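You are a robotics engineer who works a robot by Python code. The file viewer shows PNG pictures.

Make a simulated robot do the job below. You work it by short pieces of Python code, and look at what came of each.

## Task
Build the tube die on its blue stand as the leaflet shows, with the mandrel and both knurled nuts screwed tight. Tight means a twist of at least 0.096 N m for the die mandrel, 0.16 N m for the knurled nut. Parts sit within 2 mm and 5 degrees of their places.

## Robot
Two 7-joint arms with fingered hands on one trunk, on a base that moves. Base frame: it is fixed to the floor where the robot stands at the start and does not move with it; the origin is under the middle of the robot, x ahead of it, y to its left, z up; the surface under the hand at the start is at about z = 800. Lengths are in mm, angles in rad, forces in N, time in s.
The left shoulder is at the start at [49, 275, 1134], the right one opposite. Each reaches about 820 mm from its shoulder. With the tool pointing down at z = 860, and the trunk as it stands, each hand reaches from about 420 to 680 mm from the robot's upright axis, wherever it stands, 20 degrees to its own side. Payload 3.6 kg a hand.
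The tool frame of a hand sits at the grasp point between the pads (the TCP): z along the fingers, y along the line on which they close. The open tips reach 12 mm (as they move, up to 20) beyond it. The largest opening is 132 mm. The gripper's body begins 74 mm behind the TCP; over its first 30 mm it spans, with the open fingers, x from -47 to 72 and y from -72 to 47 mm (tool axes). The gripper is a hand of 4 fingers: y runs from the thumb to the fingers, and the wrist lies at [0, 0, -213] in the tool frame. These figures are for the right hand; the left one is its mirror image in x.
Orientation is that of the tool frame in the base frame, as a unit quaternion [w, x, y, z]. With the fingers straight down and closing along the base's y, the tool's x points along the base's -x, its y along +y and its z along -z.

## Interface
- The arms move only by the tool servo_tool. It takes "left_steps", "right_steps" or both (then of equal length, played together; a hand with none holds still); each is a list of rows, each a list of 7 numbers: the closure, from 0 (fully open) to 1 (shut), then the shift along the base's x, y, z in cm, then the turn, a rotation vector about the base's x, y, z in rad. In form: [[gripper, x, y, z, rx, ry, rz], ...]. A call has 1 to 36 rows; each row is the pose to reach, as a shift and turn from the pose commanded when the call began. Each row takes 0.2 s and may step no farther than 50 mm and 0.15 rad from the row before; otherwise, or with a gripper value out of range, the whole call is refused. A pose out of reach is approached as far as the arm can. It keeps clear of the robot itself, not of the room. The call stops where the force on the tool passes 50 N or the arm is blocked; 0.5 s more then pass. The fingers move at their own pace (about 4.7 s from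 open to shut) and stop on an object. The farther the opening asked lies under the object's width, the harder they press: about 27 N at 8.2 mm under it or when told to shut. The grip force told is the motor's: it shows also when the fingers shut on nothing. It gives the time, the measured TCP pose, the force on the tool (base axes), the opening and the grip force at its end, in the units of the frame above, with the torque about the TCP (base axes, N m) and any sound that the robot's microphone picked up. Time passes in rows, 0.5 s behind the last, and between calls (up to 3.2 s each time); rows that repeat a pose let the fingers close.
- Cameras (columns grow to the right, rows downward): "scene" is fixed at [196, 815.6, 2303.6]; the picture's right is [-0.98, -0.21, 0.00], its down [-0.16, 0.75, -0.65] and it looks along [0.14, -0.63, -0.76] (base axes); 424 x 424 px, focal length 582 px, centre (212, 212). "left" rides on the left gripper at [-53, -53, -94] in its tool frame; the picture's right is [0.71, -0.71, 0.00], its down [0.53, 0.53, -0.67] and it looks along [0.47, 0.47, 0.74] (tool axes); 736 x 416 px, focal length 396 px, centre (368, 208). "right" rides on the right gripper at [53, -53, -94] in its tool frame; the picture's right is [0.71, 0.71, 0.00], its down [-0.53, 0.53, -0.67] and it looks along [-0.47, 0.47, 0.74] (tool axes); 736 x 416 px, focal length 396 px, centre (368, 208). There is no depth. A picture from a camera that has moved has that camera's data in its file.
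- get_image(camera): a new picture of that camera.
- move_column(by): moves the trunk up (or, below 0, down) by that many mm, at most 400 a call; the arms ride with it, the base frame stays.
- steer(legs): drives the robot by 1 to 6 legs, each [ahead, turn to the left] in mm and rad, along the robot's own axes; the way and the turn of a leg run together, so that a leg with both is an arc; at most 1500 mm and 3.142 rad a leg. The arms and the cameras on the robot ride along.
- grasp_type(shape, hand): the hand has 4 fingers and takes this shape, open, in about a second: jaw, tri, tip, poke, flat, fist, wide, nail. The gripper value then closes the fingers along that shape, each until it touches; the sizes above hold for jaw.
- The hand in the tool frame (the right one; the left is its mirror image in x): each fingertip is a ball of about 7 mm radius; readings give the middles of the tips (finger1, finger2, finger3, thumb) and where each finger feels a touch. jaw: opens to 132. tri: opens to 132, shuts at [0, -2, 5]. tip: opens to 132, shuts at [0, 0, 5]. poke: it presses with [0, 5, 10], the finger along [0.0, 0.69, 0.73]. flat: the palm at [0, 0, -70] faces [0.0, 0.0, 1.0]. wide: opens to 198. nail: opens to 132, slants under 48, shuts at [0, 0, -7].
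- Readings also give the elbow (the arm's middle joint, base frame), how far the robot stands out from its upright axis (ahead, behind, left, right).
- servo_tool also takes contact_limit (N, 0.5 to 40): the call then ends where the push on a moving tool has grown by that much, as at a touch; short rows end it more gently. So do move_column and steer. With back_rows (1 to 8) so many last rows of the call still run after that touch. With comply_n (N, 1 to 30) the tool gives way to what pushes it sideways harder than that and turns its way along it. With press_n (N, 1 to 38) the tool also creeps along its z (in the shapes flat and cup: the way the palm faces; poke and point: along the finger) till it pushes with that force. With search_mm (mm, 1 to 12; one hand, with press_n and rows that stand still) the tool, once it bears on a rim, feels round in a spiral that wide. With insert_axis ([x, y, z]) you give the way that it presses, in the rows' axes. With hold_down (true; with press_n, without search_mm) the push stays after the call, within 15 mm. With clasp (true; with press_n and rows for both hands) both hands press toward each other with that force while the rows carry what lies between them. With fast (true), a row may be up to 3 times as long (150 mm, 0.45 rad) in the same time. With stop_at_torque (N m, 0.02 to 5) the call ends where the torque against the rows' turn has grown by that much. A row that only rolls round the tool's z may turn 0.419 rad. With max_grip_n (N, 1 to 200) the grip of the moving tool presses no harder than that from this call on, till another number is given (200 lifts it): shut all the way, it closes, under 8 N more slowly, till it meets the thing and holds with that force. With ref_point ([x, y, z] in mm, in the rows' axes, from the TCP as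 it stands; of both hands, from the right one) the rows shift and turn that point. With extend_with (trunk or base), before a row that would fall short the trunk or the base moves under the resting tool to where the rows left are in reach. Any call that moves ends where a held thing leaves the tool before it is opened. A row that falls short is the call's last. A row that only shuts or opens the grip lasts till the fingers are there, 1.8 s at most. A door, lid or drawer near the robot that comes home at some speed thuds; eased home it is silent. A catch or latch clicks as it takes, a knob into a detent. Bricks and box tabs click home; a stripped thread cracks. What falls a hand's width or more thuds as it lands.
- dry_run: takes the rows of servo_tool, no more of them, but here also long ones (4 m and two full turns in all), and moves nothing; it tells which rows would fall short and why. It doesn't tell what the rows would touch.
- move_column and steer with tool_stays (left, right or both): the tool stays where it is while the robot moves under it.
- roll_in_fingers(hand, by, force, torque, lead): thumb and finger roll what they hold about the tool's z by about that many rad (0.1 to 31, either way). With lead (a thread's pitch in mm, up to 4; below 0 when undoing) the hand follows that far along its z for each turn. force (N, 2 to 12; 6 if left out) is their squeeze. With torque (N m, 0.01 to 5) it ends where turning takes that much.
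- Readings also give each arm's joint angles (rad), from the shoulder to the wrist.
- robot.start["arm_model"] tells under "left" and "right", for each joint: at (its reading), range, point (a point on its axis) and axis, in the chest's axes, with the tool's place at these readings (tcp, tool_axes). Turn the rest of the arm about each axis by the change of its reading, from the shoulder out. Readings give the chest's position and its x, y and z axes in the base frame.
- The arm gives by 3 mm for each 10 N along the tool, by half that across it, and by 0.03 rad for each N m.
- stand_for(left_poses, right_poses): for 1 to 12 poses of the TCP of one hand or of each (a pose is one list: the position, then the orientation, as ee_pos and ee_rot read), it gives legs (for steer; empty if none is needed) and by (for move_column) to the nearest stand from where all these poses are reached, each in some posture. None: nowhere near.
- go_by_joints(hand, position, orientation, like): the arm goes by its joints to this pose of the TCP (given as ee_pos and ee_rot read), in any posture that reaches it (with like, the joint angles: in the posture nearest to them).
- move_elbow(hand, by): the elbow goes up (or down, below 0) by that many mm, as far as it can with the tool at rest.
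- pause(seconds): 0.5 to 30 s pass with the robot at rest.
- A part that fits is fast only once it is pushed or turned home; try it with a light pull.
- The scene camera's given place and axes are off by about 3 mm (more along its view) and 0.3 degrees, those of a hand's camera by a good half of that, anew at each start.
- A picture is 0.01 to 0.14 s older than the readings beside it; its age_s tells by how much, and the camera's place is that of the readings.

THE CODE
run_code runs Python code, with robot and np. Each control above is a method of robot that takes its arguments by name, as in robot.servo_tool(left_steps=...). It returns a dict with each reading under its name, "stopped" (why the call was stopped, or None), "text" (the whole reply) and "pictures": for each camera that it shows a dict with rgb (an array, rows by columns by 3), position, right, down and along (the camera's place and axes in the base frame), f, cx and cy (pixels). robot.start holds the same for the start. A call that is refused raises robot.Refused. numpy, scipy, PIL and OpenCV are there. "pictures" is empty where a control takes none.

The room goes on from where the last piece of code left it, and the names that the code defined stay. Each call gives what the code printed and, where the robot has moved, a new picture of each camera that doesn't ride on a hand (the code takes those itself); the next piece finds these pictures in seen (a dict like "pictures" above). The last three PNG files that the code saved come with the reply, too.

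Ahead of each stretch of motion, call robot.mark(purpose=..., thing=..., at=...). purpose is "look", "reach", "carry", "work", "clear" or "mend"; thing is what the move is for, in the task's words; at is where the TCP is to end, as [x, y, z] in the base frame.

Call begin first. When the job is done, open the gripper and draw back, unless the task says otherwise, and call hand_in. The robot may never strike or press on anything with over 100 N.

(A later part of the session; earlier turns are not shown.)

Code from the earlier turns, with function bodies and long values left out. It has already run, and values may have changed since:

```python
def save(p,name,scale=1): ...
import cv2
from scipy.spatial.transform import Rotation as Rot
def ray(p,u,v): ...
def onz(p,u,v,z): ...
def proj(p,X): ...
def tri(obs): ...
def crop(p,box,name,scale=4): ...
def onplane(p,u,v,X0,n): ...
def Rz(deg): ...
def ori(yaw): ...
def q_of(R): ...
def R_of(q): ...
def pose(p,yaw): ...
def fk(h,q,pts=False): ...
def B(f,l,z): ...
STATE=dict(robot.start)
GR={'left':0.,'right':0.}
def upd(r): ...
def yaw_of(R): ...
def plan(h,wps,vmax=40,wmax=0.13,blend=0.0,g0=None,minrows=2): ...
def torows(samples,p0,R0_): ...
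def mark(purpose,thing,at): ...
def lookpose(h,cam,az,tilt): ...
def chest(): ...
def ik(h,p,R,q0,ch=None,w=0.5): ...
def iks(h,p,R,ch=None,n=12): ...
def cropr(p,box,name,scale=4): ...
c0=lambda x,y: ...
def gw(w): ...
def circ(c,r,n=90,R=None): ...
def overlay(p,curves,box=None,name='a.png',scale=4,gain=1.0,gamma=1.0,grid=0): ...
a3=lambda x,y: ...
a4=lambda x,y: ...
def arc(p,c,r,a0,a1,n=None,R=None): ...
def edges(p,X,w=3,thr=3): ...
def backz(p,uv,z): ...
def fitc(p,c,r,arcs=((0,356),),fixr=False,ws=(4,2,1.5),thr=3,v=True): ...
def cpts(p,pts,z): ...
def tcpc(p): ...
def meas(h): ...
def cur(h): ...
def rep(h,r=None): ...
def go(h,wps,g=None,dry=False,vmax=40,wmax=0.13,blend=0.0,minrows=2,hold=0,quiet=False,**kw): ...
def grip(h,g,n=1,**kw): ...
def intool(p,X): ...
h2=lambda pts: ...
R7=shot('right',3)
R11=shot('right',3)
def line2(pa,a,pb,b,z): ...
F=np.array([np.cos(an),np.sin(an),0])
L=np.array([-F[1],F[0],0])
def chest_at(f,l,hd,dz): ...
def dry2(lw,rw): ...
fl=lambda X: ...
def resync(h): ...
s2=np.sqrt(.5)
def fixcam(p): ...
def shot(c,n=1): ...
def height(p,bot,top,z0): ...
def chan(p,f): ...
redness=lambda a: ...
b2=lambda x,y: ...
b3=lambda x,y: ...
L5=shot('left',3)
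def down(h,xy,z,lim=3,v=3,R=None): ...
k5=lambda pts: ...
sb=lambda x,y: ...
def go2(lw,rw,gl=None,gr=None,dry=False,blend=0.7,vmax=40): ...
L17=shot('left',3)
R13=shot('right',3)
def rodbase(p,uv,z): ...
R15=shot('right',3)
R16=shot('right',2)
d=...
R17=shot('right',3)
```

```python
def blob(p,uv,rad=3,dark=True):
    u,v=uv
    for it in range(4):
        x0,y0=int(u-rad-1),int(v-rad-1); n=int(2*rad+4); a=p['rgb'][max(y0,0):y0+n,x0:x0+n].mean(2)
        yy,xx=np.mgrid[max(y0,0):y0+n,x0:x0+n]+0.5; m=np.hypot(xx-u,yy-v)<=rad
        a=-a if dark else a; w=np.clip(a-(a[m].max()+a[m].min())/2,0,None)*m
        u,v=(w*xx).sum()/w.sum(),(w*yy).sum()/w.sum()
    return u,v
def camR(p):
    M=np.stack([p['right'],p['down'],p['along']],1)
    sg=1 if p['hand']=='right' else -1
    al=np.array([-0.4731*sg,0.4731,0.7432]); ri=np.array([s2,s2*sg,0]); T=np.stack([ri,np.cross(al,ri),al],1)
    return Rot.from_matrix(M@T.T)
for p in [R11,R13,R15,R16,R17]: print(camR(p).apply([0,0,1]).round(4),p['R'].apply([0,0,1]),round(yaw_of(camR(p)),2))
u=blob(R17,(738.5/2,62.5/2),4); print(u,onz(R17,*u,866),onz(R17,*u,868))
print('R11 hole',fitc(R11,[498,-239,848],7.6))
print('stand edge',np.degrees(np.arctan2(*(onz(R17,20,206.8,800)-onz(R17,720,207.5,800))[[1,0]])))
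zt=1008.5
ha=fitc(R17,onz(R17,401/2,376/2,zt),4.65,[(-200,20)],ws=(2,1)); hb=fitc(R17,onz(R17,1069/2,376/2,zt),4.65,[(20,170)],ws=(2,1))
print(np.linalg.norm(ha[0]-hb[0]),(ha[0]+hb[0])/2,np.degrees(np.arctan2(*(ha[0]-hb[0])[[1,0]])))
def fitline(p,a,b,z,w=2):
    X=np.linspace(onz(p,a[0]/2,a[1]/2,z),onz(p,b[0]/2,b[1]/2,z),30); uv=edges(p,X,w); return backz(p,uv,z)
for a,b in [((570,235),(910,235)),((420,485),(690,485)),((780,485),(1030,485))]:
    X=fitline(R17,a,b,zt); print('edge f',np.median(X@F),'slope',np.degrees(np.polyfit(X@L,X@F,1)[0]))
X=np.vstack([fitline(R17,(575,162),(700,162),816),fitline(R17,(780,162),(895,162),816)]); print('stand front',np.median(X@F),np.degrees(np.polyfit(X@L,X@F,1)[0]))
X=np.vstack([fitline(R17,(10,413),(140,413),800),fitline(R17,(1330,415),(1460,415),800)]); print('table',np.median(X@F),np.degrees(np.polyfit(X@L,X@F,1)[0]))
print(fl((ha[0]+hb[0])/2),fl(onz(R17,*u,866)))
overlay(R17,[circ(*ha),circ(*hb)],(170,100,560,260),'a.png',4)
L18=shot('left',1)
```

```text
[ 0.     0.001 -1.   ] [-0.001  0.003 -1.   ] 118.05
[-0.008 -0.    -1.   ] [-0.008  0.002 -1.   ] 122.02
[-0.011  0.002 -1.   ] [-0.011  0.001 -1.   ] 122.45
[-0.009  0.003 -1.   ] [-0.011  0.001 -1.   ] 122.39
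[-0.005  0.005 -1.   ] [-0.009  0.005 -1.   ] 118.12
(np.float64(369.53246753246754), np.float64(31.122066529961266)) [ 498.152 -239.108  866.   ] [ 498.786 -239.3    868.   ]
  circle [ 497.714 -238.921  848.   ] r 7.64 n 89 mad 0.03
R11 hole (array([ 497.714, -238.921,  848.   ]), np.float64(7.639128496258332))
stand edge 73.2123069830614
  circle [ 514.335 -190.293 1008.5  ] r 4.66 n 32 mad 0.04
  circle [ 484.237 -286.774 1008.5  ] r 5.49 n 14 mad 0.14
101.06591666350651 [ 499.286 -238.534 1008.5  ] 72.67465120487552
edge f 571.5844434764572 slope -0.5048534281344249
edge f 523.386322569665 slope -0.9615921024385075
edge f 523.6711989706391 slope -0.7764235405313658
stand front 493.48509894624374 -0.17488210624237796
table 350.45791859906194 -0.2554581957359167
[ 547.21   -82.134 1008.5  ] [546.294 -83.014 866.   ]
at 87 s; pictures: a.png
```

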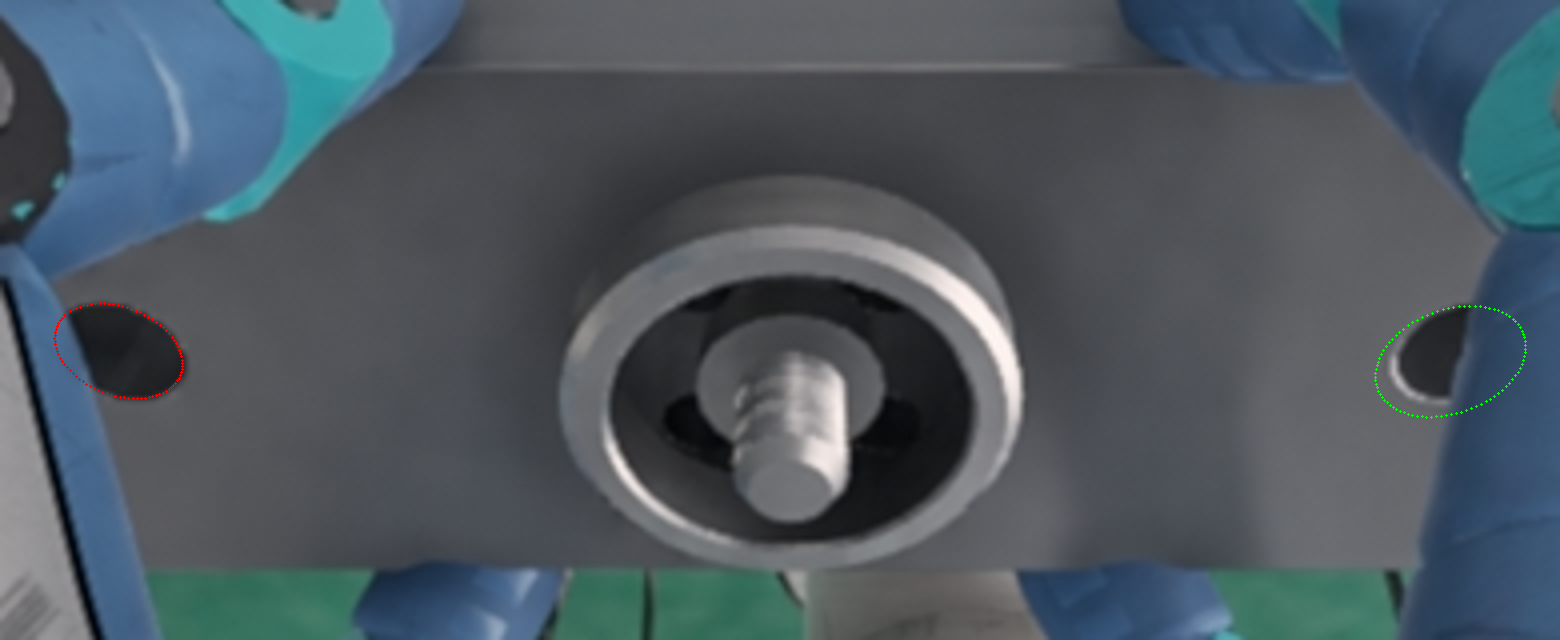

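```python
t=np.array([498,-239,0])-0.7*L-0.2*F
go('right',[([t[0],t[1],984],ori(117.9))],vmax=10,quiet=True)
down('right',t,955,lim=5,v=2.5)
R18=shot('right',3); save(R18,'a.png',2)
```

```text
right stop: None | cmd [ 497.6 -239.6  955. ] pos [ 496.3 -239.9  955.9] yaw 117.7 zaxis [-0.009  0.001 -1.   ] F [1.9, 1.4, -6.3] T [0.02, -0.01, 0.0] open 67.5 grip 23.7 q [ 2.02  0.43 -1.66  1.59 -1.12  1.24  0.75] t 91.4
    > right_touch: [[38.9, 2.0, 5.1], [1.5, 37.5, 4.5], [-37.2, -2.2, 5.8], [-1.5, -39.6, 5.7]]
    > right joints allow a turn about the tool's z of: [2.793, -3.84]
at 91 s; pictures: scene, a.png
```

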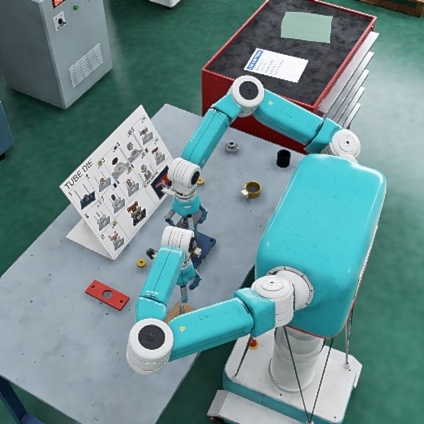

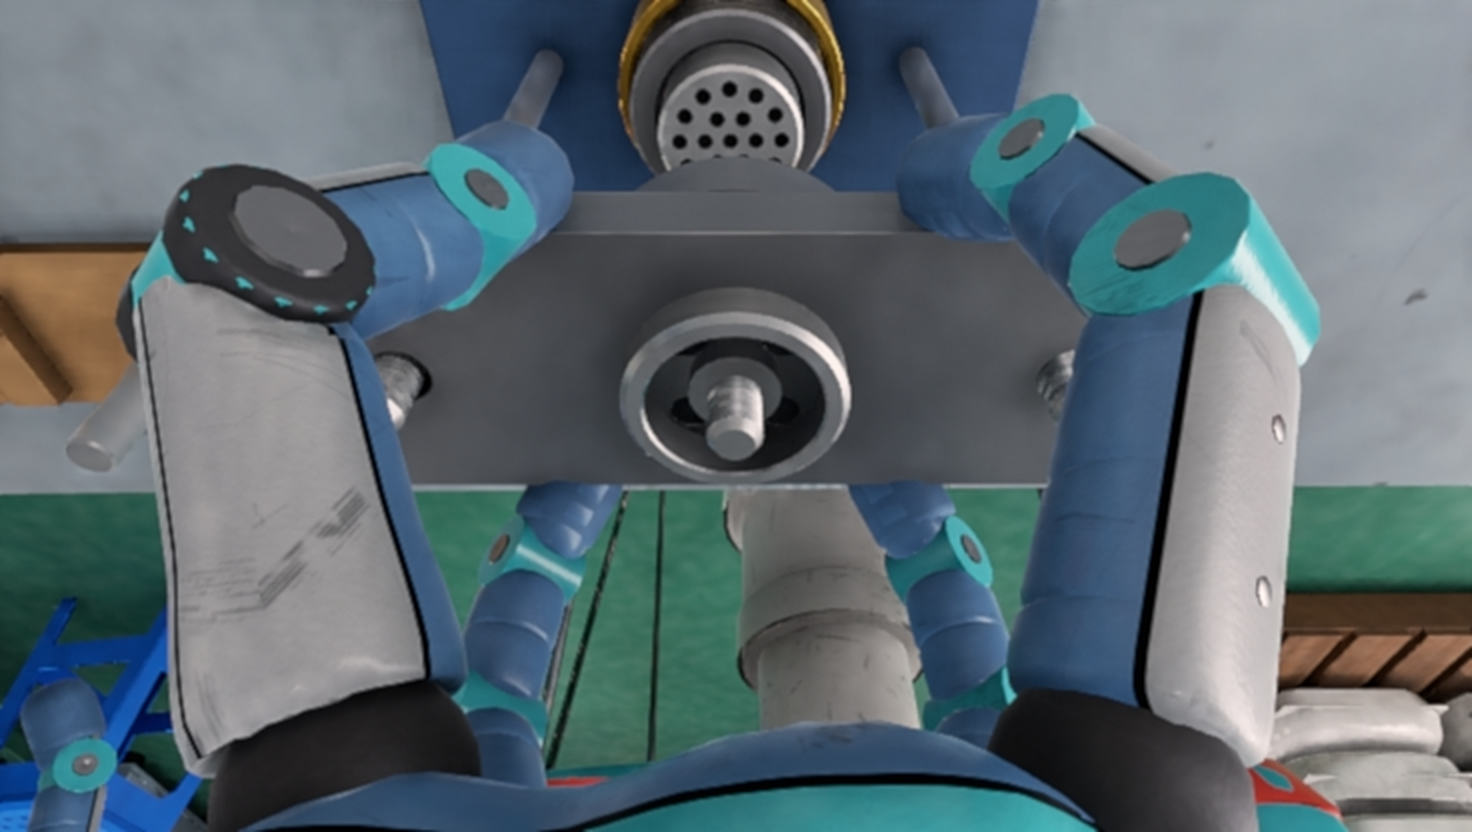

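```python
down('right',[498.1,-239.0],892,lim=7,v=5,R=ori(118.0))
if not STATE['stopped']: down('right',[498.1,-239.0],876,lim=8,v=2)
R19=shot('right',3); save(R19,'a.png',2)
```

```text
right stop: None | cmd [ 498.1 -239.   892. ] pos [ 497.4 -238.7  893.9] yaw 117.7 zaxis [-0.009  0.001 -1.   ] F [-0.2, 0.4, -7.9] T [-0.01, 0.01, -0.02] open 67.5 grip 24.3 q [ 1.93  0.36 -1.73  1.59 -1.22  1.14  0.79] t 94.9
    > right_touch: [[39.1, 2.6, 5.1], [2.1, 37.6, 4.7], [-37.4, -1.6, 4.5], [-2.0, -39.5, 5.8]]
    > right joints allow a turn about the tool's z of: [2.443, -3.84]
right stop: stopped in row 10 (right hand): the force on the tool changed by as much as was asked; the commanded pose now lies on the row's line, as far along as the tool got | cmd [ 498.1 -239.   878.6] pos [ 497.2 -239.4  880.5] yaw 117.7 zaxis [-0.009  0.001 -1.   ] F [1.1, 0.4, -3.9] T [-0.02, 0.01, 0.02] open 67.6 grip 24.0 q [ 1.92  0.35 -1.74  1.59 -1.23  1.12  0.79] t 97.4
    > right_touch: [[39.3, 1.9, 4.7], [2.2, 36.5, 5.3], [-36.8, -2.4, 4.9], [-1.7, -39.4, 4.6]]
    > right joints allow a turn about the tool's z of: [2.443, -3.84]
    > stopped in row 10 (right hand): the force on the tool changed by as much as was asked; the commanded pose now lies on the row's line, as far along as the tool got
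at 97 s; pictures: scene, a.png
```

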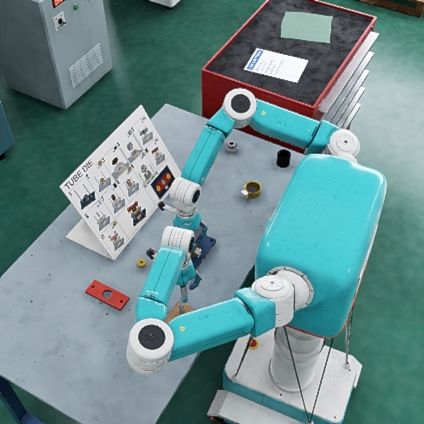

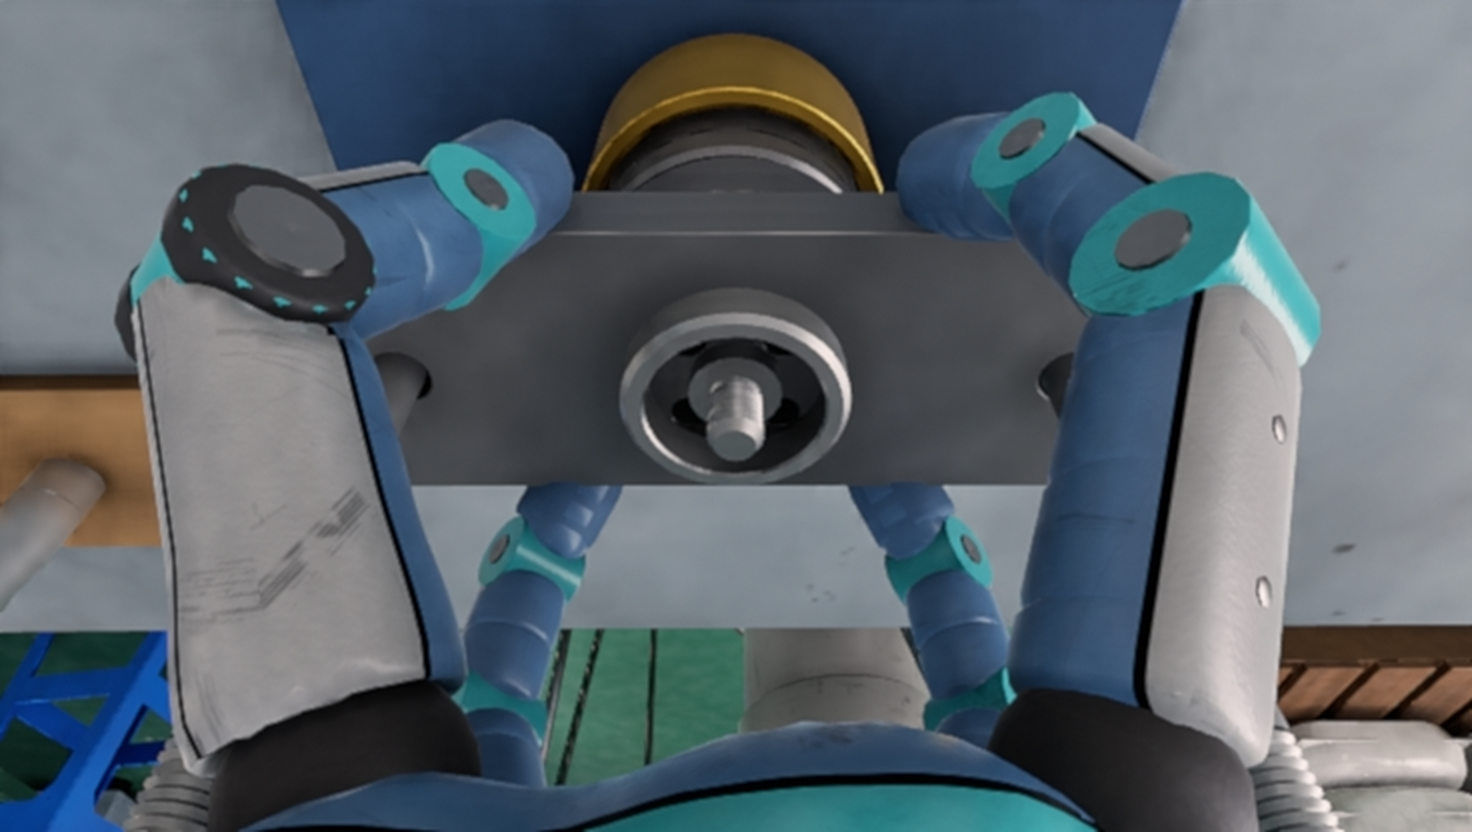

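```python
mark('clear','spider plate',[498.1,-239,1015])
grip('right',gw(86),1)
R20=shot('right',3)
go('right',[([498.1,-239,965],None)],vmax=30,quiet=True)
R21=shot('right',3)
mark('reach','die body',[258.5,-709,842])
wps=[([498.1,-239,1020],None),([400,-500,1010],None),([258.5,-709,960],ori(90)),([258.5,-709,915],None)]
if go('right',wps,dry=True,blend=0.7)['text'].startswith('every'): go('right',wps,g=gw(76),blend=0.7)
R22=shot('right',3)
overlay(R20,[],(290,120,450,260),'a.png',6,gamma=0.7); overlay(R21,[],(290,0,450,140),'b.png',6,gamma=0.7); overlay(R22,[],None,'c.png',2,gamma=0.6)
```

```text
right stop: None | cmd [ 498.1 -239.   878.6] pos [ 497.  -239.8  880. ] yaw 117.7 zaxis [-0.009  0.001 -1.   ] F [-0.3, 0.5, -1.1] T [-0.01, -0.02, 0.01] open 87.5 grip 0.1 q [ 1.92  0.35 -1.75  1.59 -1.23  1.12  0.79] t 98.7
    > left_mean force: [0.07, 0.05, -0.01]
    > right_mean force: [0.16, -0.07, -0.17]
    > right joints allow a turn about the tool's z of: [2.443, -3.84]
    tips [[49.9, 0.5, 5.2], [0.1, 50.2, 4.8], [-50.7, 0.0, 4.7], [0.7, -49.9, 5.4]]
18 every row is in reach
right stop: None | cmd [ 258.5 -709.   915. ] pos [ 256.8 -710.   918.4] yaw 90.0 zaxis [-0.006  0.    -1.   ] F [0.4, 0.5, -0.2] T [0.0, -0.01, -0.02] open 74.9 grip 0.1 q [ 1.76  2.16 -1.92  2.32 -1.47  1.32  0.24] t 104.2
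    > right joints allow a turn about the tool's z of: [2.618, -3.142]
at 104 s; pictures: scene, a.png, b.png, c.png
```

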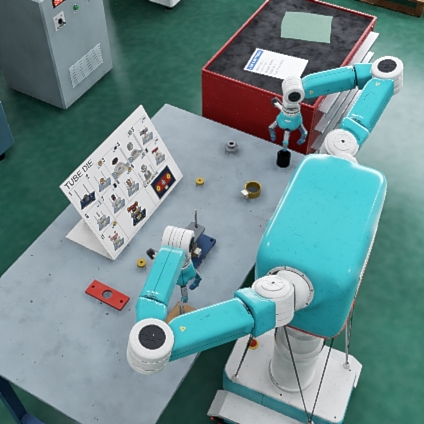

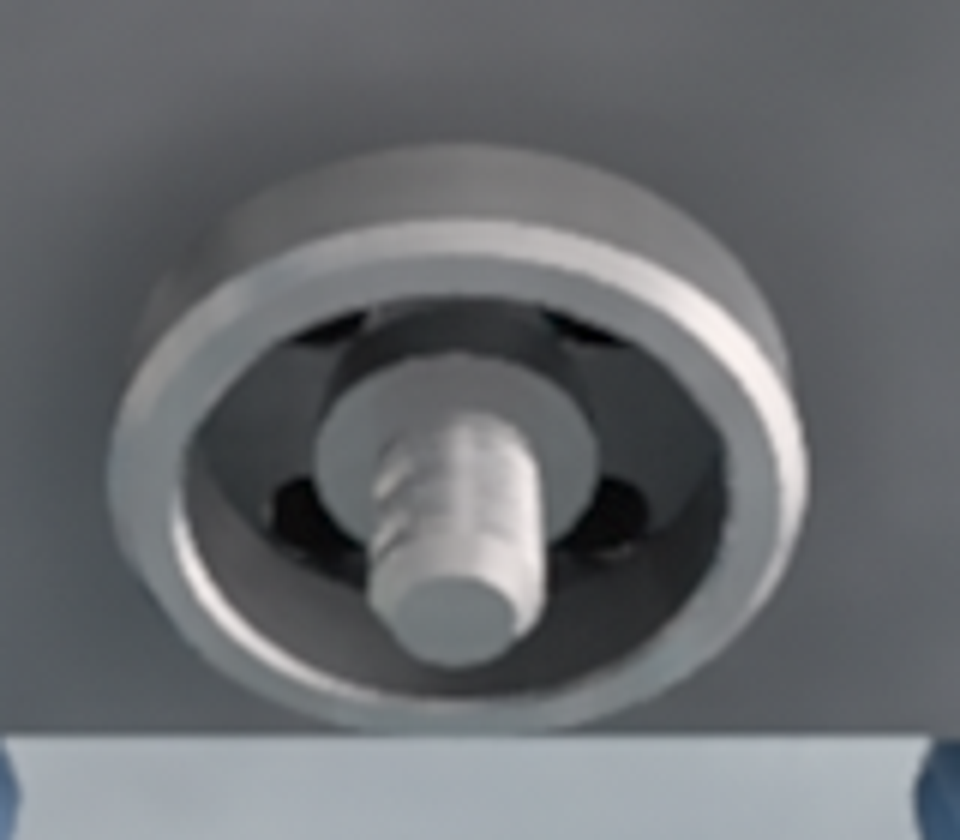

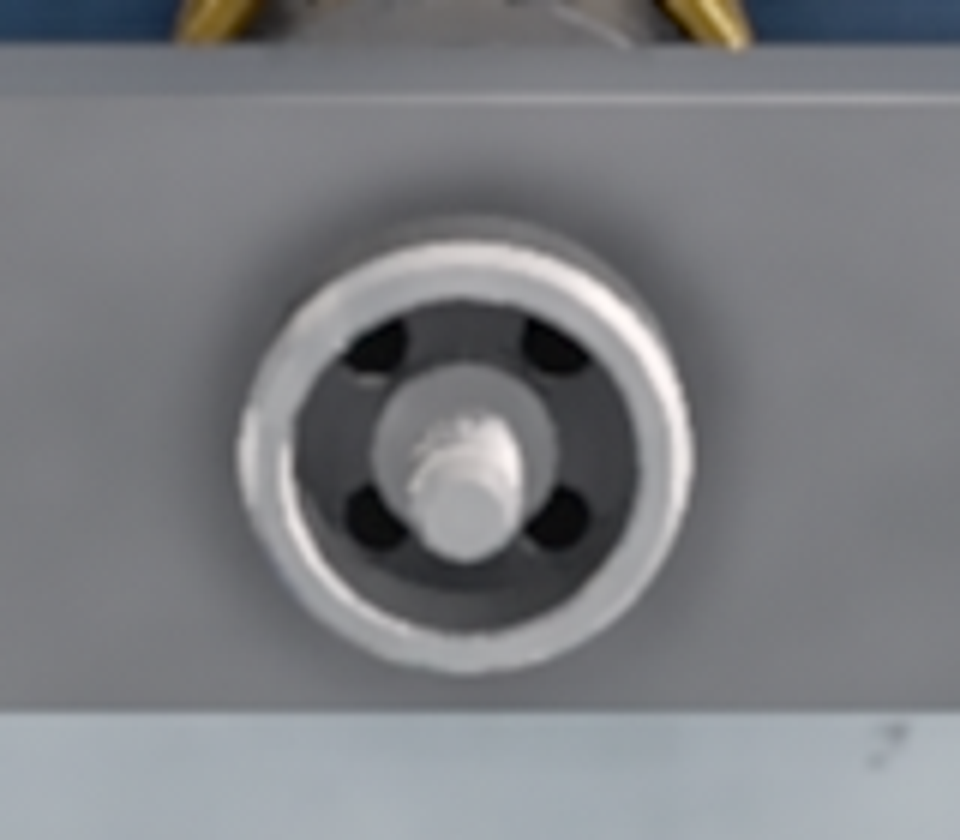

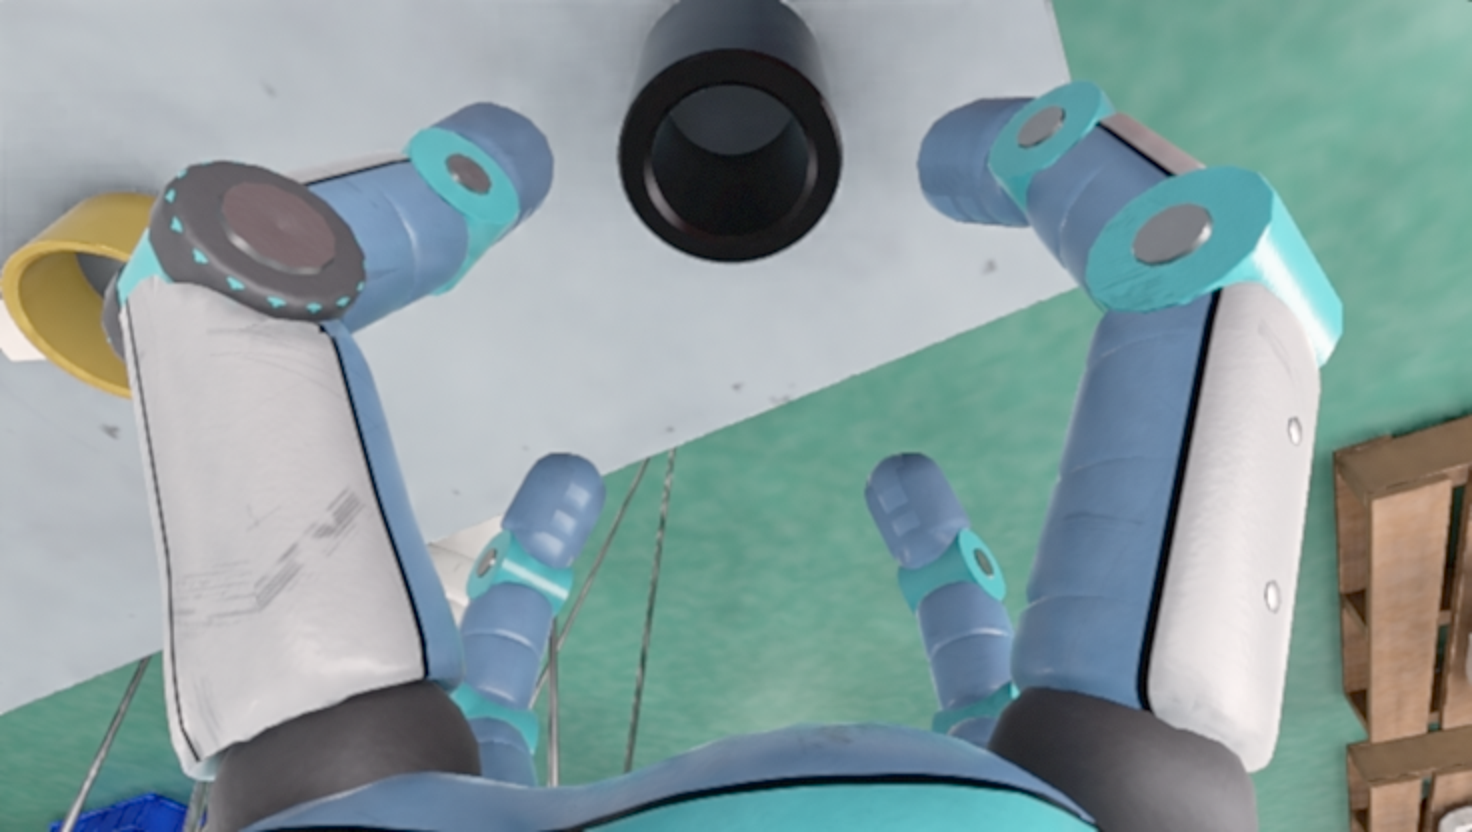

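```python
u20=lambda x,y:(R20,290+x/6,120+y/6); u21=lambda x,y:(R21,290+x/6,y/6)
def two(pa,A_,pb,B_,z):
    ca,ra=cpts(pa,A_,z); cb,rb=cpts(pb,B_,z); X,e=tri([(pa,*proj(pa,ca)),(pb,*proj(pb,cb))])
    return X,round(cpts(pa,A_,X[2])[1],2),round(cpts(pb,B_,X[2])[1],2),round(e[0],2)
P20=lambda pts:[u20(*x)[1:] for x in pts]; P21=lambda pts:[u21(*x)[1:] for x in pts]
print('stud top',two(R20,P20([(396,622),(517,622),(456,575),(456,667)]),R21,P21([(427,525),(505,525),(466,487),(466,563)]),898))
print('hub',two(R20,P20([(315,460),(599,460),(457,353),(350,530),(565,530)]),R21,P21([(371,453),(557,453),(464,362),(400,515),(530,515)]),885))
print('ring inner',two(R20,P20([(182,500),(728,500),(457,296),(457,699)]),R21,P21([(293,470),(638,470),(465,298),(465,634)]),886))
print('plate edges',tri([u20(457,735),u21(465,712)]))
u17=lambda pts:[(330+x/8,y/8) for x,y in pts]
print('mandrel base',cpts(L17,u17([(340,88),(225,160),(450,160),(270,108),(408,108)]),804.5))
for z in [862,865,868]: print(cpts(L17,u17([(207,595),(474,590),(340,719),(340,462)]),z))
print(tri([(L17,330+340/8,597/8),(L5,75/2,484/2)]))
overlay(L5,[],(10,155,120,260),'a.png',8); overlay(R19,[],(0,215,80,315),'b.png',8)
```

```text
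stud top (array([ 496.685, -238.065,  891.551]), np.float64(2.97), np.float64(2.95), np.float64(0.23))
hub (array([ 497.621, -238.299,  881.252]), np.float64(7.15), np.float64(7.17), np.float64(0.16))
ring inner (array([ 497.59 , -238.286,  884.861]), np.float64(13.37), np.float64(13.23), np.float64(0.25))
plate edges (array([ 473.775, -230.88 ,  876.779]), [np.float64(0.22678278954102912), np.float64(0.22678278954100872)])
mandrel base (array([462.644, -14.358, 804.5  ]), np.float64(9.057191643864044))
(array([459.972, -13.35 , 862.   ]), np.float64(7.832104975961975))
(array([461.212, -13.69 , 865.   ]), np.float64(7.702477286854506))
(array([462.451, -14.03 , 868.   ]), np.float64(7.572849597747057))
(array([462.413, -13.862, 867.49 ]), [np.float64(0.30977269346589553), np.float64(0.30977269346583614)])
at 104 s; pictures: a.png, b.png
```

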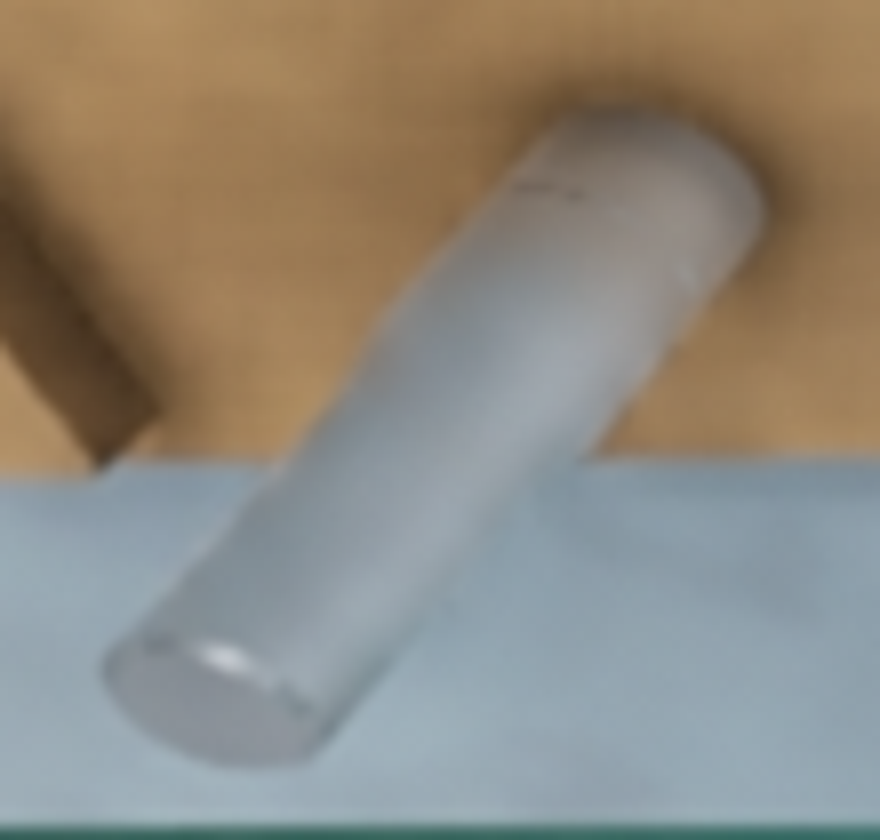

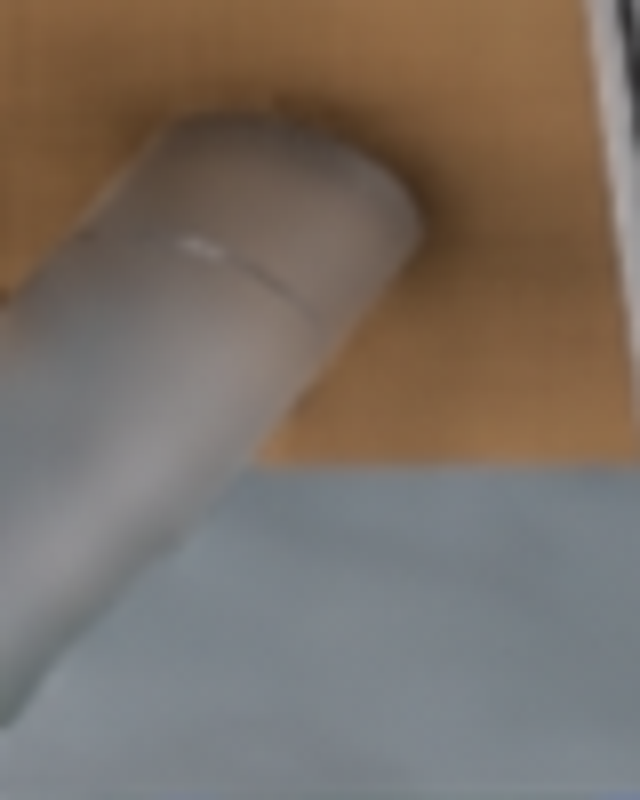

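```python
mark('reach','die mandrel',[462.5,-14.1,864])
r=upd(robot.grasp_type(shape='tip',hand='left')); GR['left']=0.; print(r['left_fingertips'],r['left_opening'])
go('left',[([462.5,-14.1,895],None)],g=gw(36),vmax=15)
L19=shot('left',1);L19=shot('left',3); print(STATE['left_fingertips']); save(L19,'a.png',2)
overlay(R18,[],(175,160,230,230),'b.png',10)
```

```text
[[-92.7, 0.3, -6.4], [0.1, 70.7, 6.0], [92.8, 0.2, -7.2], [0.0, -71.5, 5.5]] 127.3
left stop: None | cmd [462.5 -14.1 895. ] pos [459.9 -14.6 897. ] yaw 28.4 zaxis [ 0.  0. -1.] F [0.7, -1.5, 0.6] T [0.01, 0.03, 0.03] open 42.4 grip 4.3 q [ 1.3   1.25 -1.21  2.41 -1.58  1.48  0.56] t 106.8
    > left joints allow a turn about the tool's z of: [3.491, -2.443]
[[-96.0, -0.2, -9.4], [-0.8, 26.0, 5.0], [95.6, -0.2, -8.9], [0.2, -29.7, 5.1]]
at 107 s; pictures: scene, a.png, b.png
```

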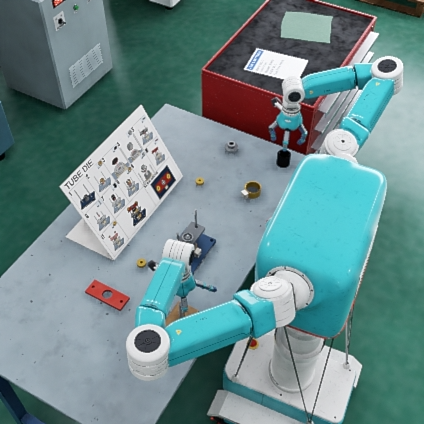

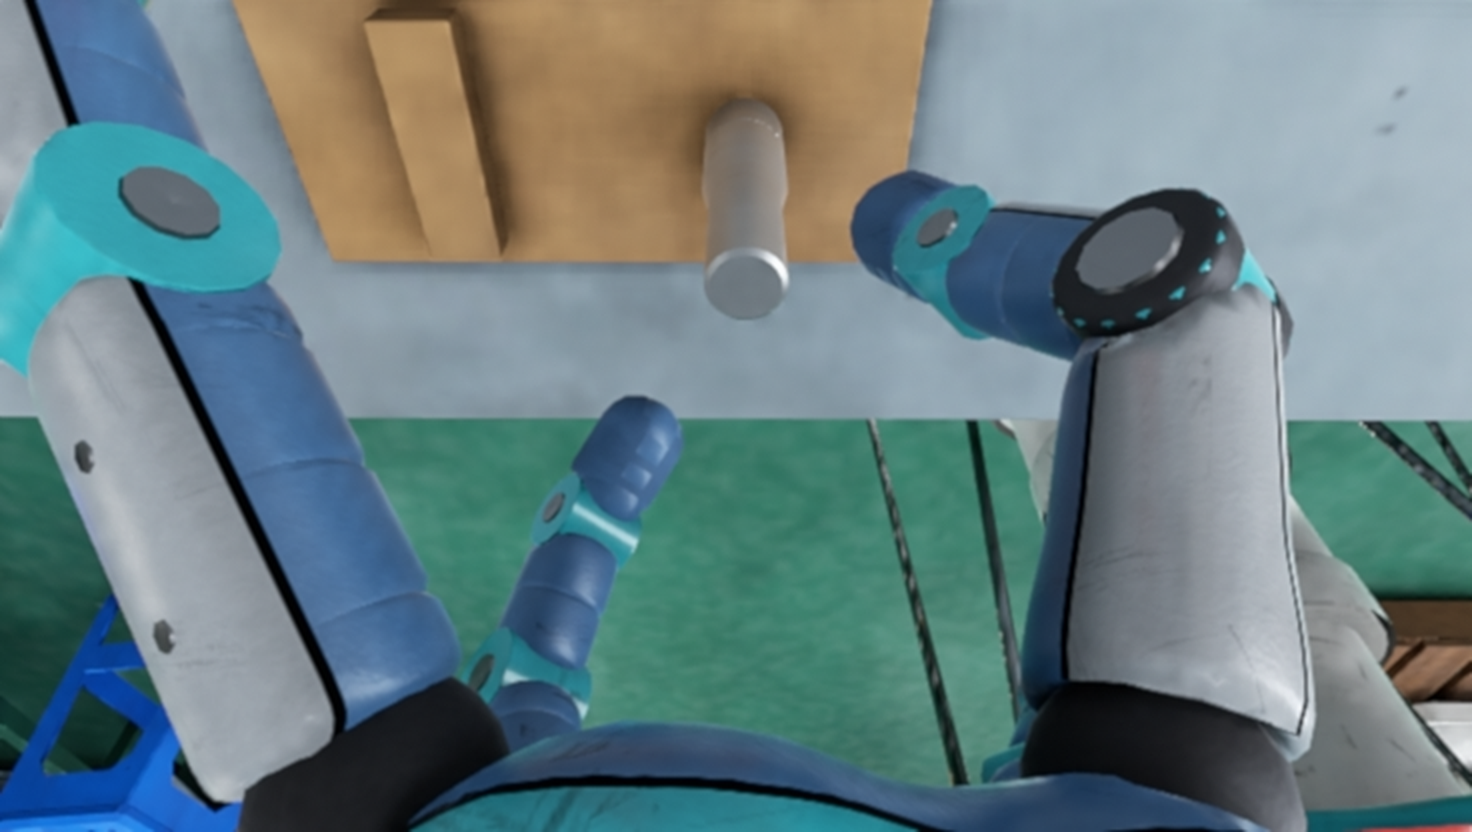

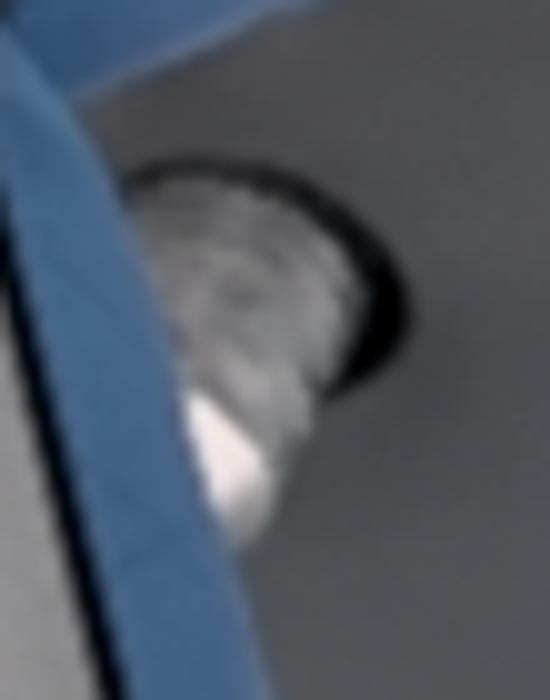

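```python
L19=shot('left',3)
c,r=cpts(L19,h2([(704,285),(790,283),(747,319),(747,248)]),867.3); mt=fitc(L19,c,r,ws=(1.5,1))
c,r=cpts(L19,h2([(745,97),(708,128),(783,128),(720,107),(770,107)]),804.5); mb=fitc(L19,c,r,[(110,250)],ws=(1.5,1))
t=(mt[0]+mb[0])/2
assert np.linalg.norm(t[:2]-[462.5,-14.1])<2.5
go('left',[([t[0],t[1],864],None)],g=gw(26),vmax=12,hold=2)
L20=shot('left',2); print(STATE['left_fingertips'])
overlay(L20,[],(260,50,490,260),'a.png',4)
```

```text
circle [462.129 -13.615 867.3  ] r 7.57 n 88 mad 0.06
  circle [463.149 -14.015 804.5  ] r 8.96 n 35 mad 0.04
left stop: None | cmd [462.6 -13.8 864. ] pos [460.6 -13.5 866.4] yaw 28.4 zaxis [ 0.  0. -1.] F [-0.5, -0.5, 0.2] T [-0.02, 0.03, 0.0] open 25.2 grip 0.0 q [ 1.23  1.22 -1.26  2.4  -1.69  1.44  0.56] t 108.5
    > left_mean force: [0.18, 0.16, 0.36]
    > right_mean force: [-0.19, -0.07, -0.11]
    > left joints allow a turn about the tool's z of: [3.491, -2.443]
[[-92.4, -0.1, -5.4], [0.4, 19.8, 5.1], [95.8, 0.2, -9.8], [0.1, -20.2, 4.6]]
at 108 s; pictures: scene, a.png
```

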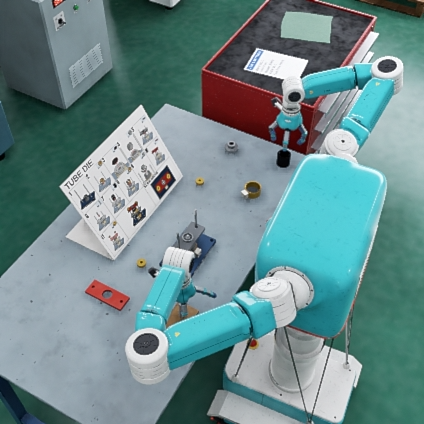

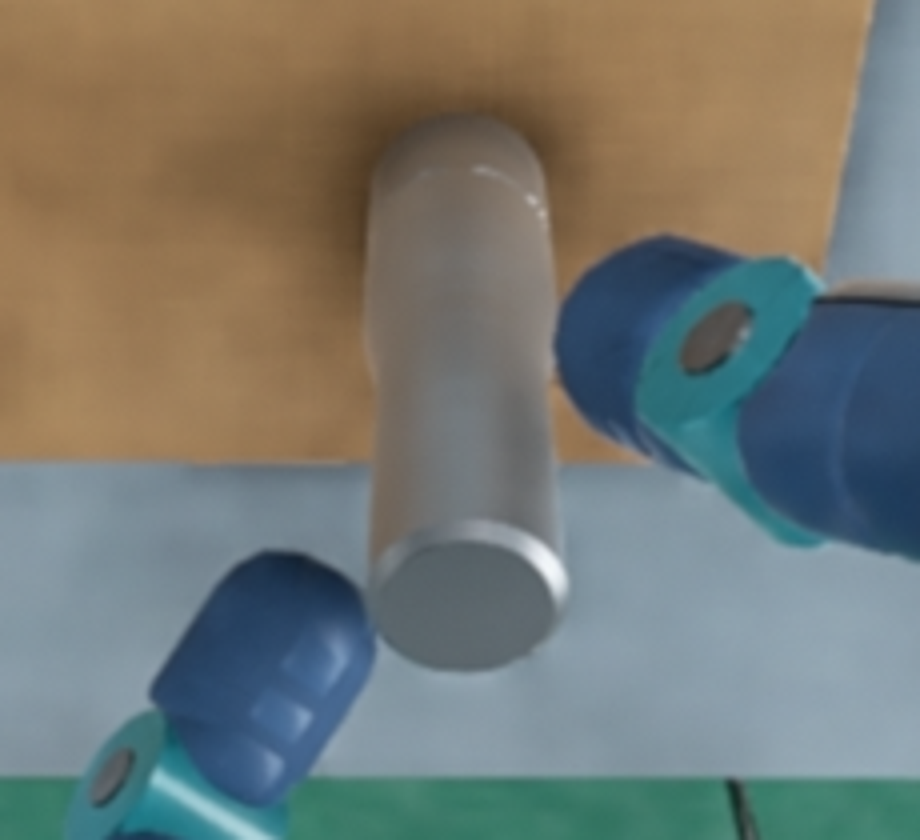

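```python
grip('left',1,3,max_grip_n=8)
L21=shot('left',2)
mark('carry','die mandrel',[500.6,-239.6,950])
if 10<STATE['left_opening']<17:
    go('left',[([462.6,-13.8,890],None)],vmax=12)
L22=shot('left',2)
overlay(L21,[],(260,50,490,260),'a.png',4);overlay(L22,[],(260,50,490,260),'b.png',4)
wps=[([465,-30,950],None),(B(505,-65,995),None),([500.6,-239.6,990],None),([500.6,-239.6,972],None)]
go('left',wps,dry=True,blend=0.6,vmax=30);
```

```text
left stop: None | cmd [462.6 -13.8 864. ] pos [460.2 -14.  866.6] yaw 28.4 zaxis [ 0.  0. -1.] F [0.5, 0.2, 0.0] T [-0.01, -0.01, 0.01] open 10.5 grip 3.7 q [ 1.23  1.22 -1.26  2.4  -1.69  1.44  0.57] t 110.3
    > left_mean force: [0.12, -0.14, 0.22]
    > left_touch: [-, [-1.4, 7.4, 5.8], -, [-0.9, -8.3, 6.1]]
    > right_mean force: [0.04, -0.01, 0.08]
    > left joints allow a turn about the tool's z of: [3.491, -2.443]
    tips [[-86.6, 0.1, -2.1], [-0.5, 12.8, 4.8], [85.6, 0.3, -1.0], [-0.2, -12.0, 6.0]]
left stop: None | cmd [462.6 -13.8 890. ] pos [462.  -14.6 891.5] yaw 28.4 zaxis [ 0.  0. -1.] F [0.1, 0.0, -0.7] T [-0.01, 0.01, -0.02] open 11.2 grip 7.9 q [ 1.28  1.25 -1.21  2.41 -1.6   1.48  0.56] t 111.8
    > left_touch: [-, [-0.7, 8.4, 5.1], -, [-1.0, -6.9, 4.8]]
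    > left joints allow a turn about the tool's z of: [3.491, -2.443]
13 every row is in reach
at 112 s; pictures: scene, a.png, b.png
```

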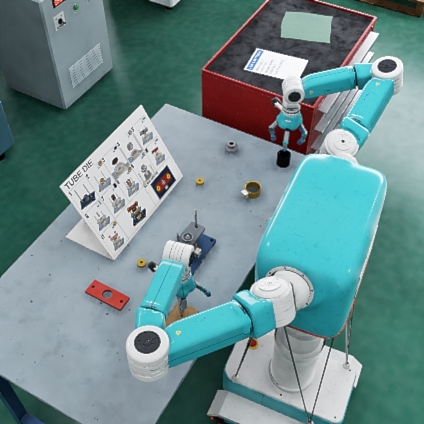

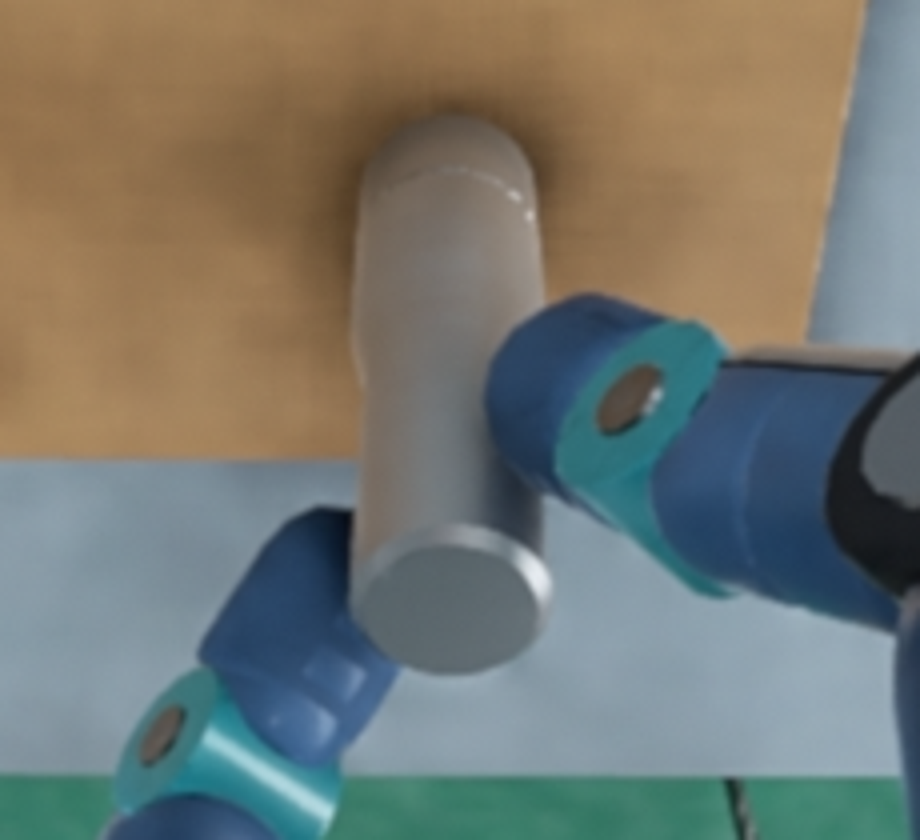

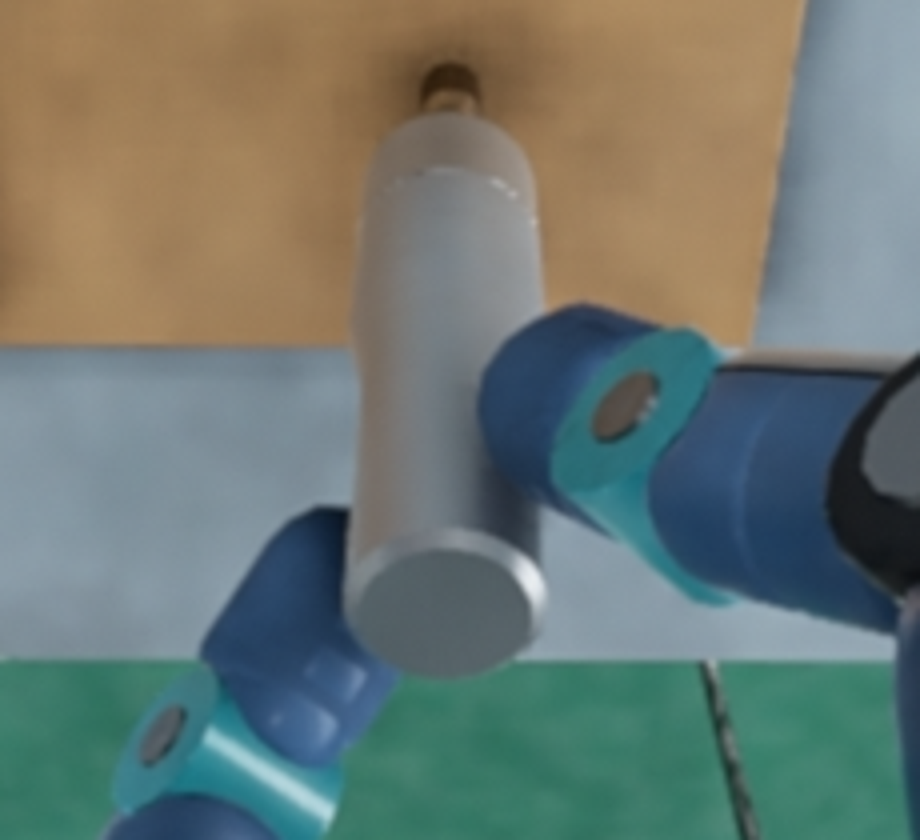

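```python
go('left',wps,blend=0.6,vmax=30)
L23=shot('left',3); save(L23,'a.png',2); overlay(L23,[],(300,10,450,230),'b.png',5)
```

```text
left stop: None | cmd [ 500.6 -239.6  972. ] pos [ 499.  -239.7  974.4] yaw 28.2 zaxis [ 0.001  0.004 -1.   ] F [-0.9, -0.4, -1.0] T [0.03, -0.03, 0.01] open 10.8 grip 7.0 q [ 1.68  0.55 -1.22  1.73 -1.43  1.62  0.65] t 114.8
    > left_touch: [-, [-0.8, 8.0, 4.8], -, [-1.0, -8.1, 5.0]]
    > left joints allow a turn about the tool's z of: [3.665, -3.316]
at 115 s; pictures: scene, a.png, b.png
```

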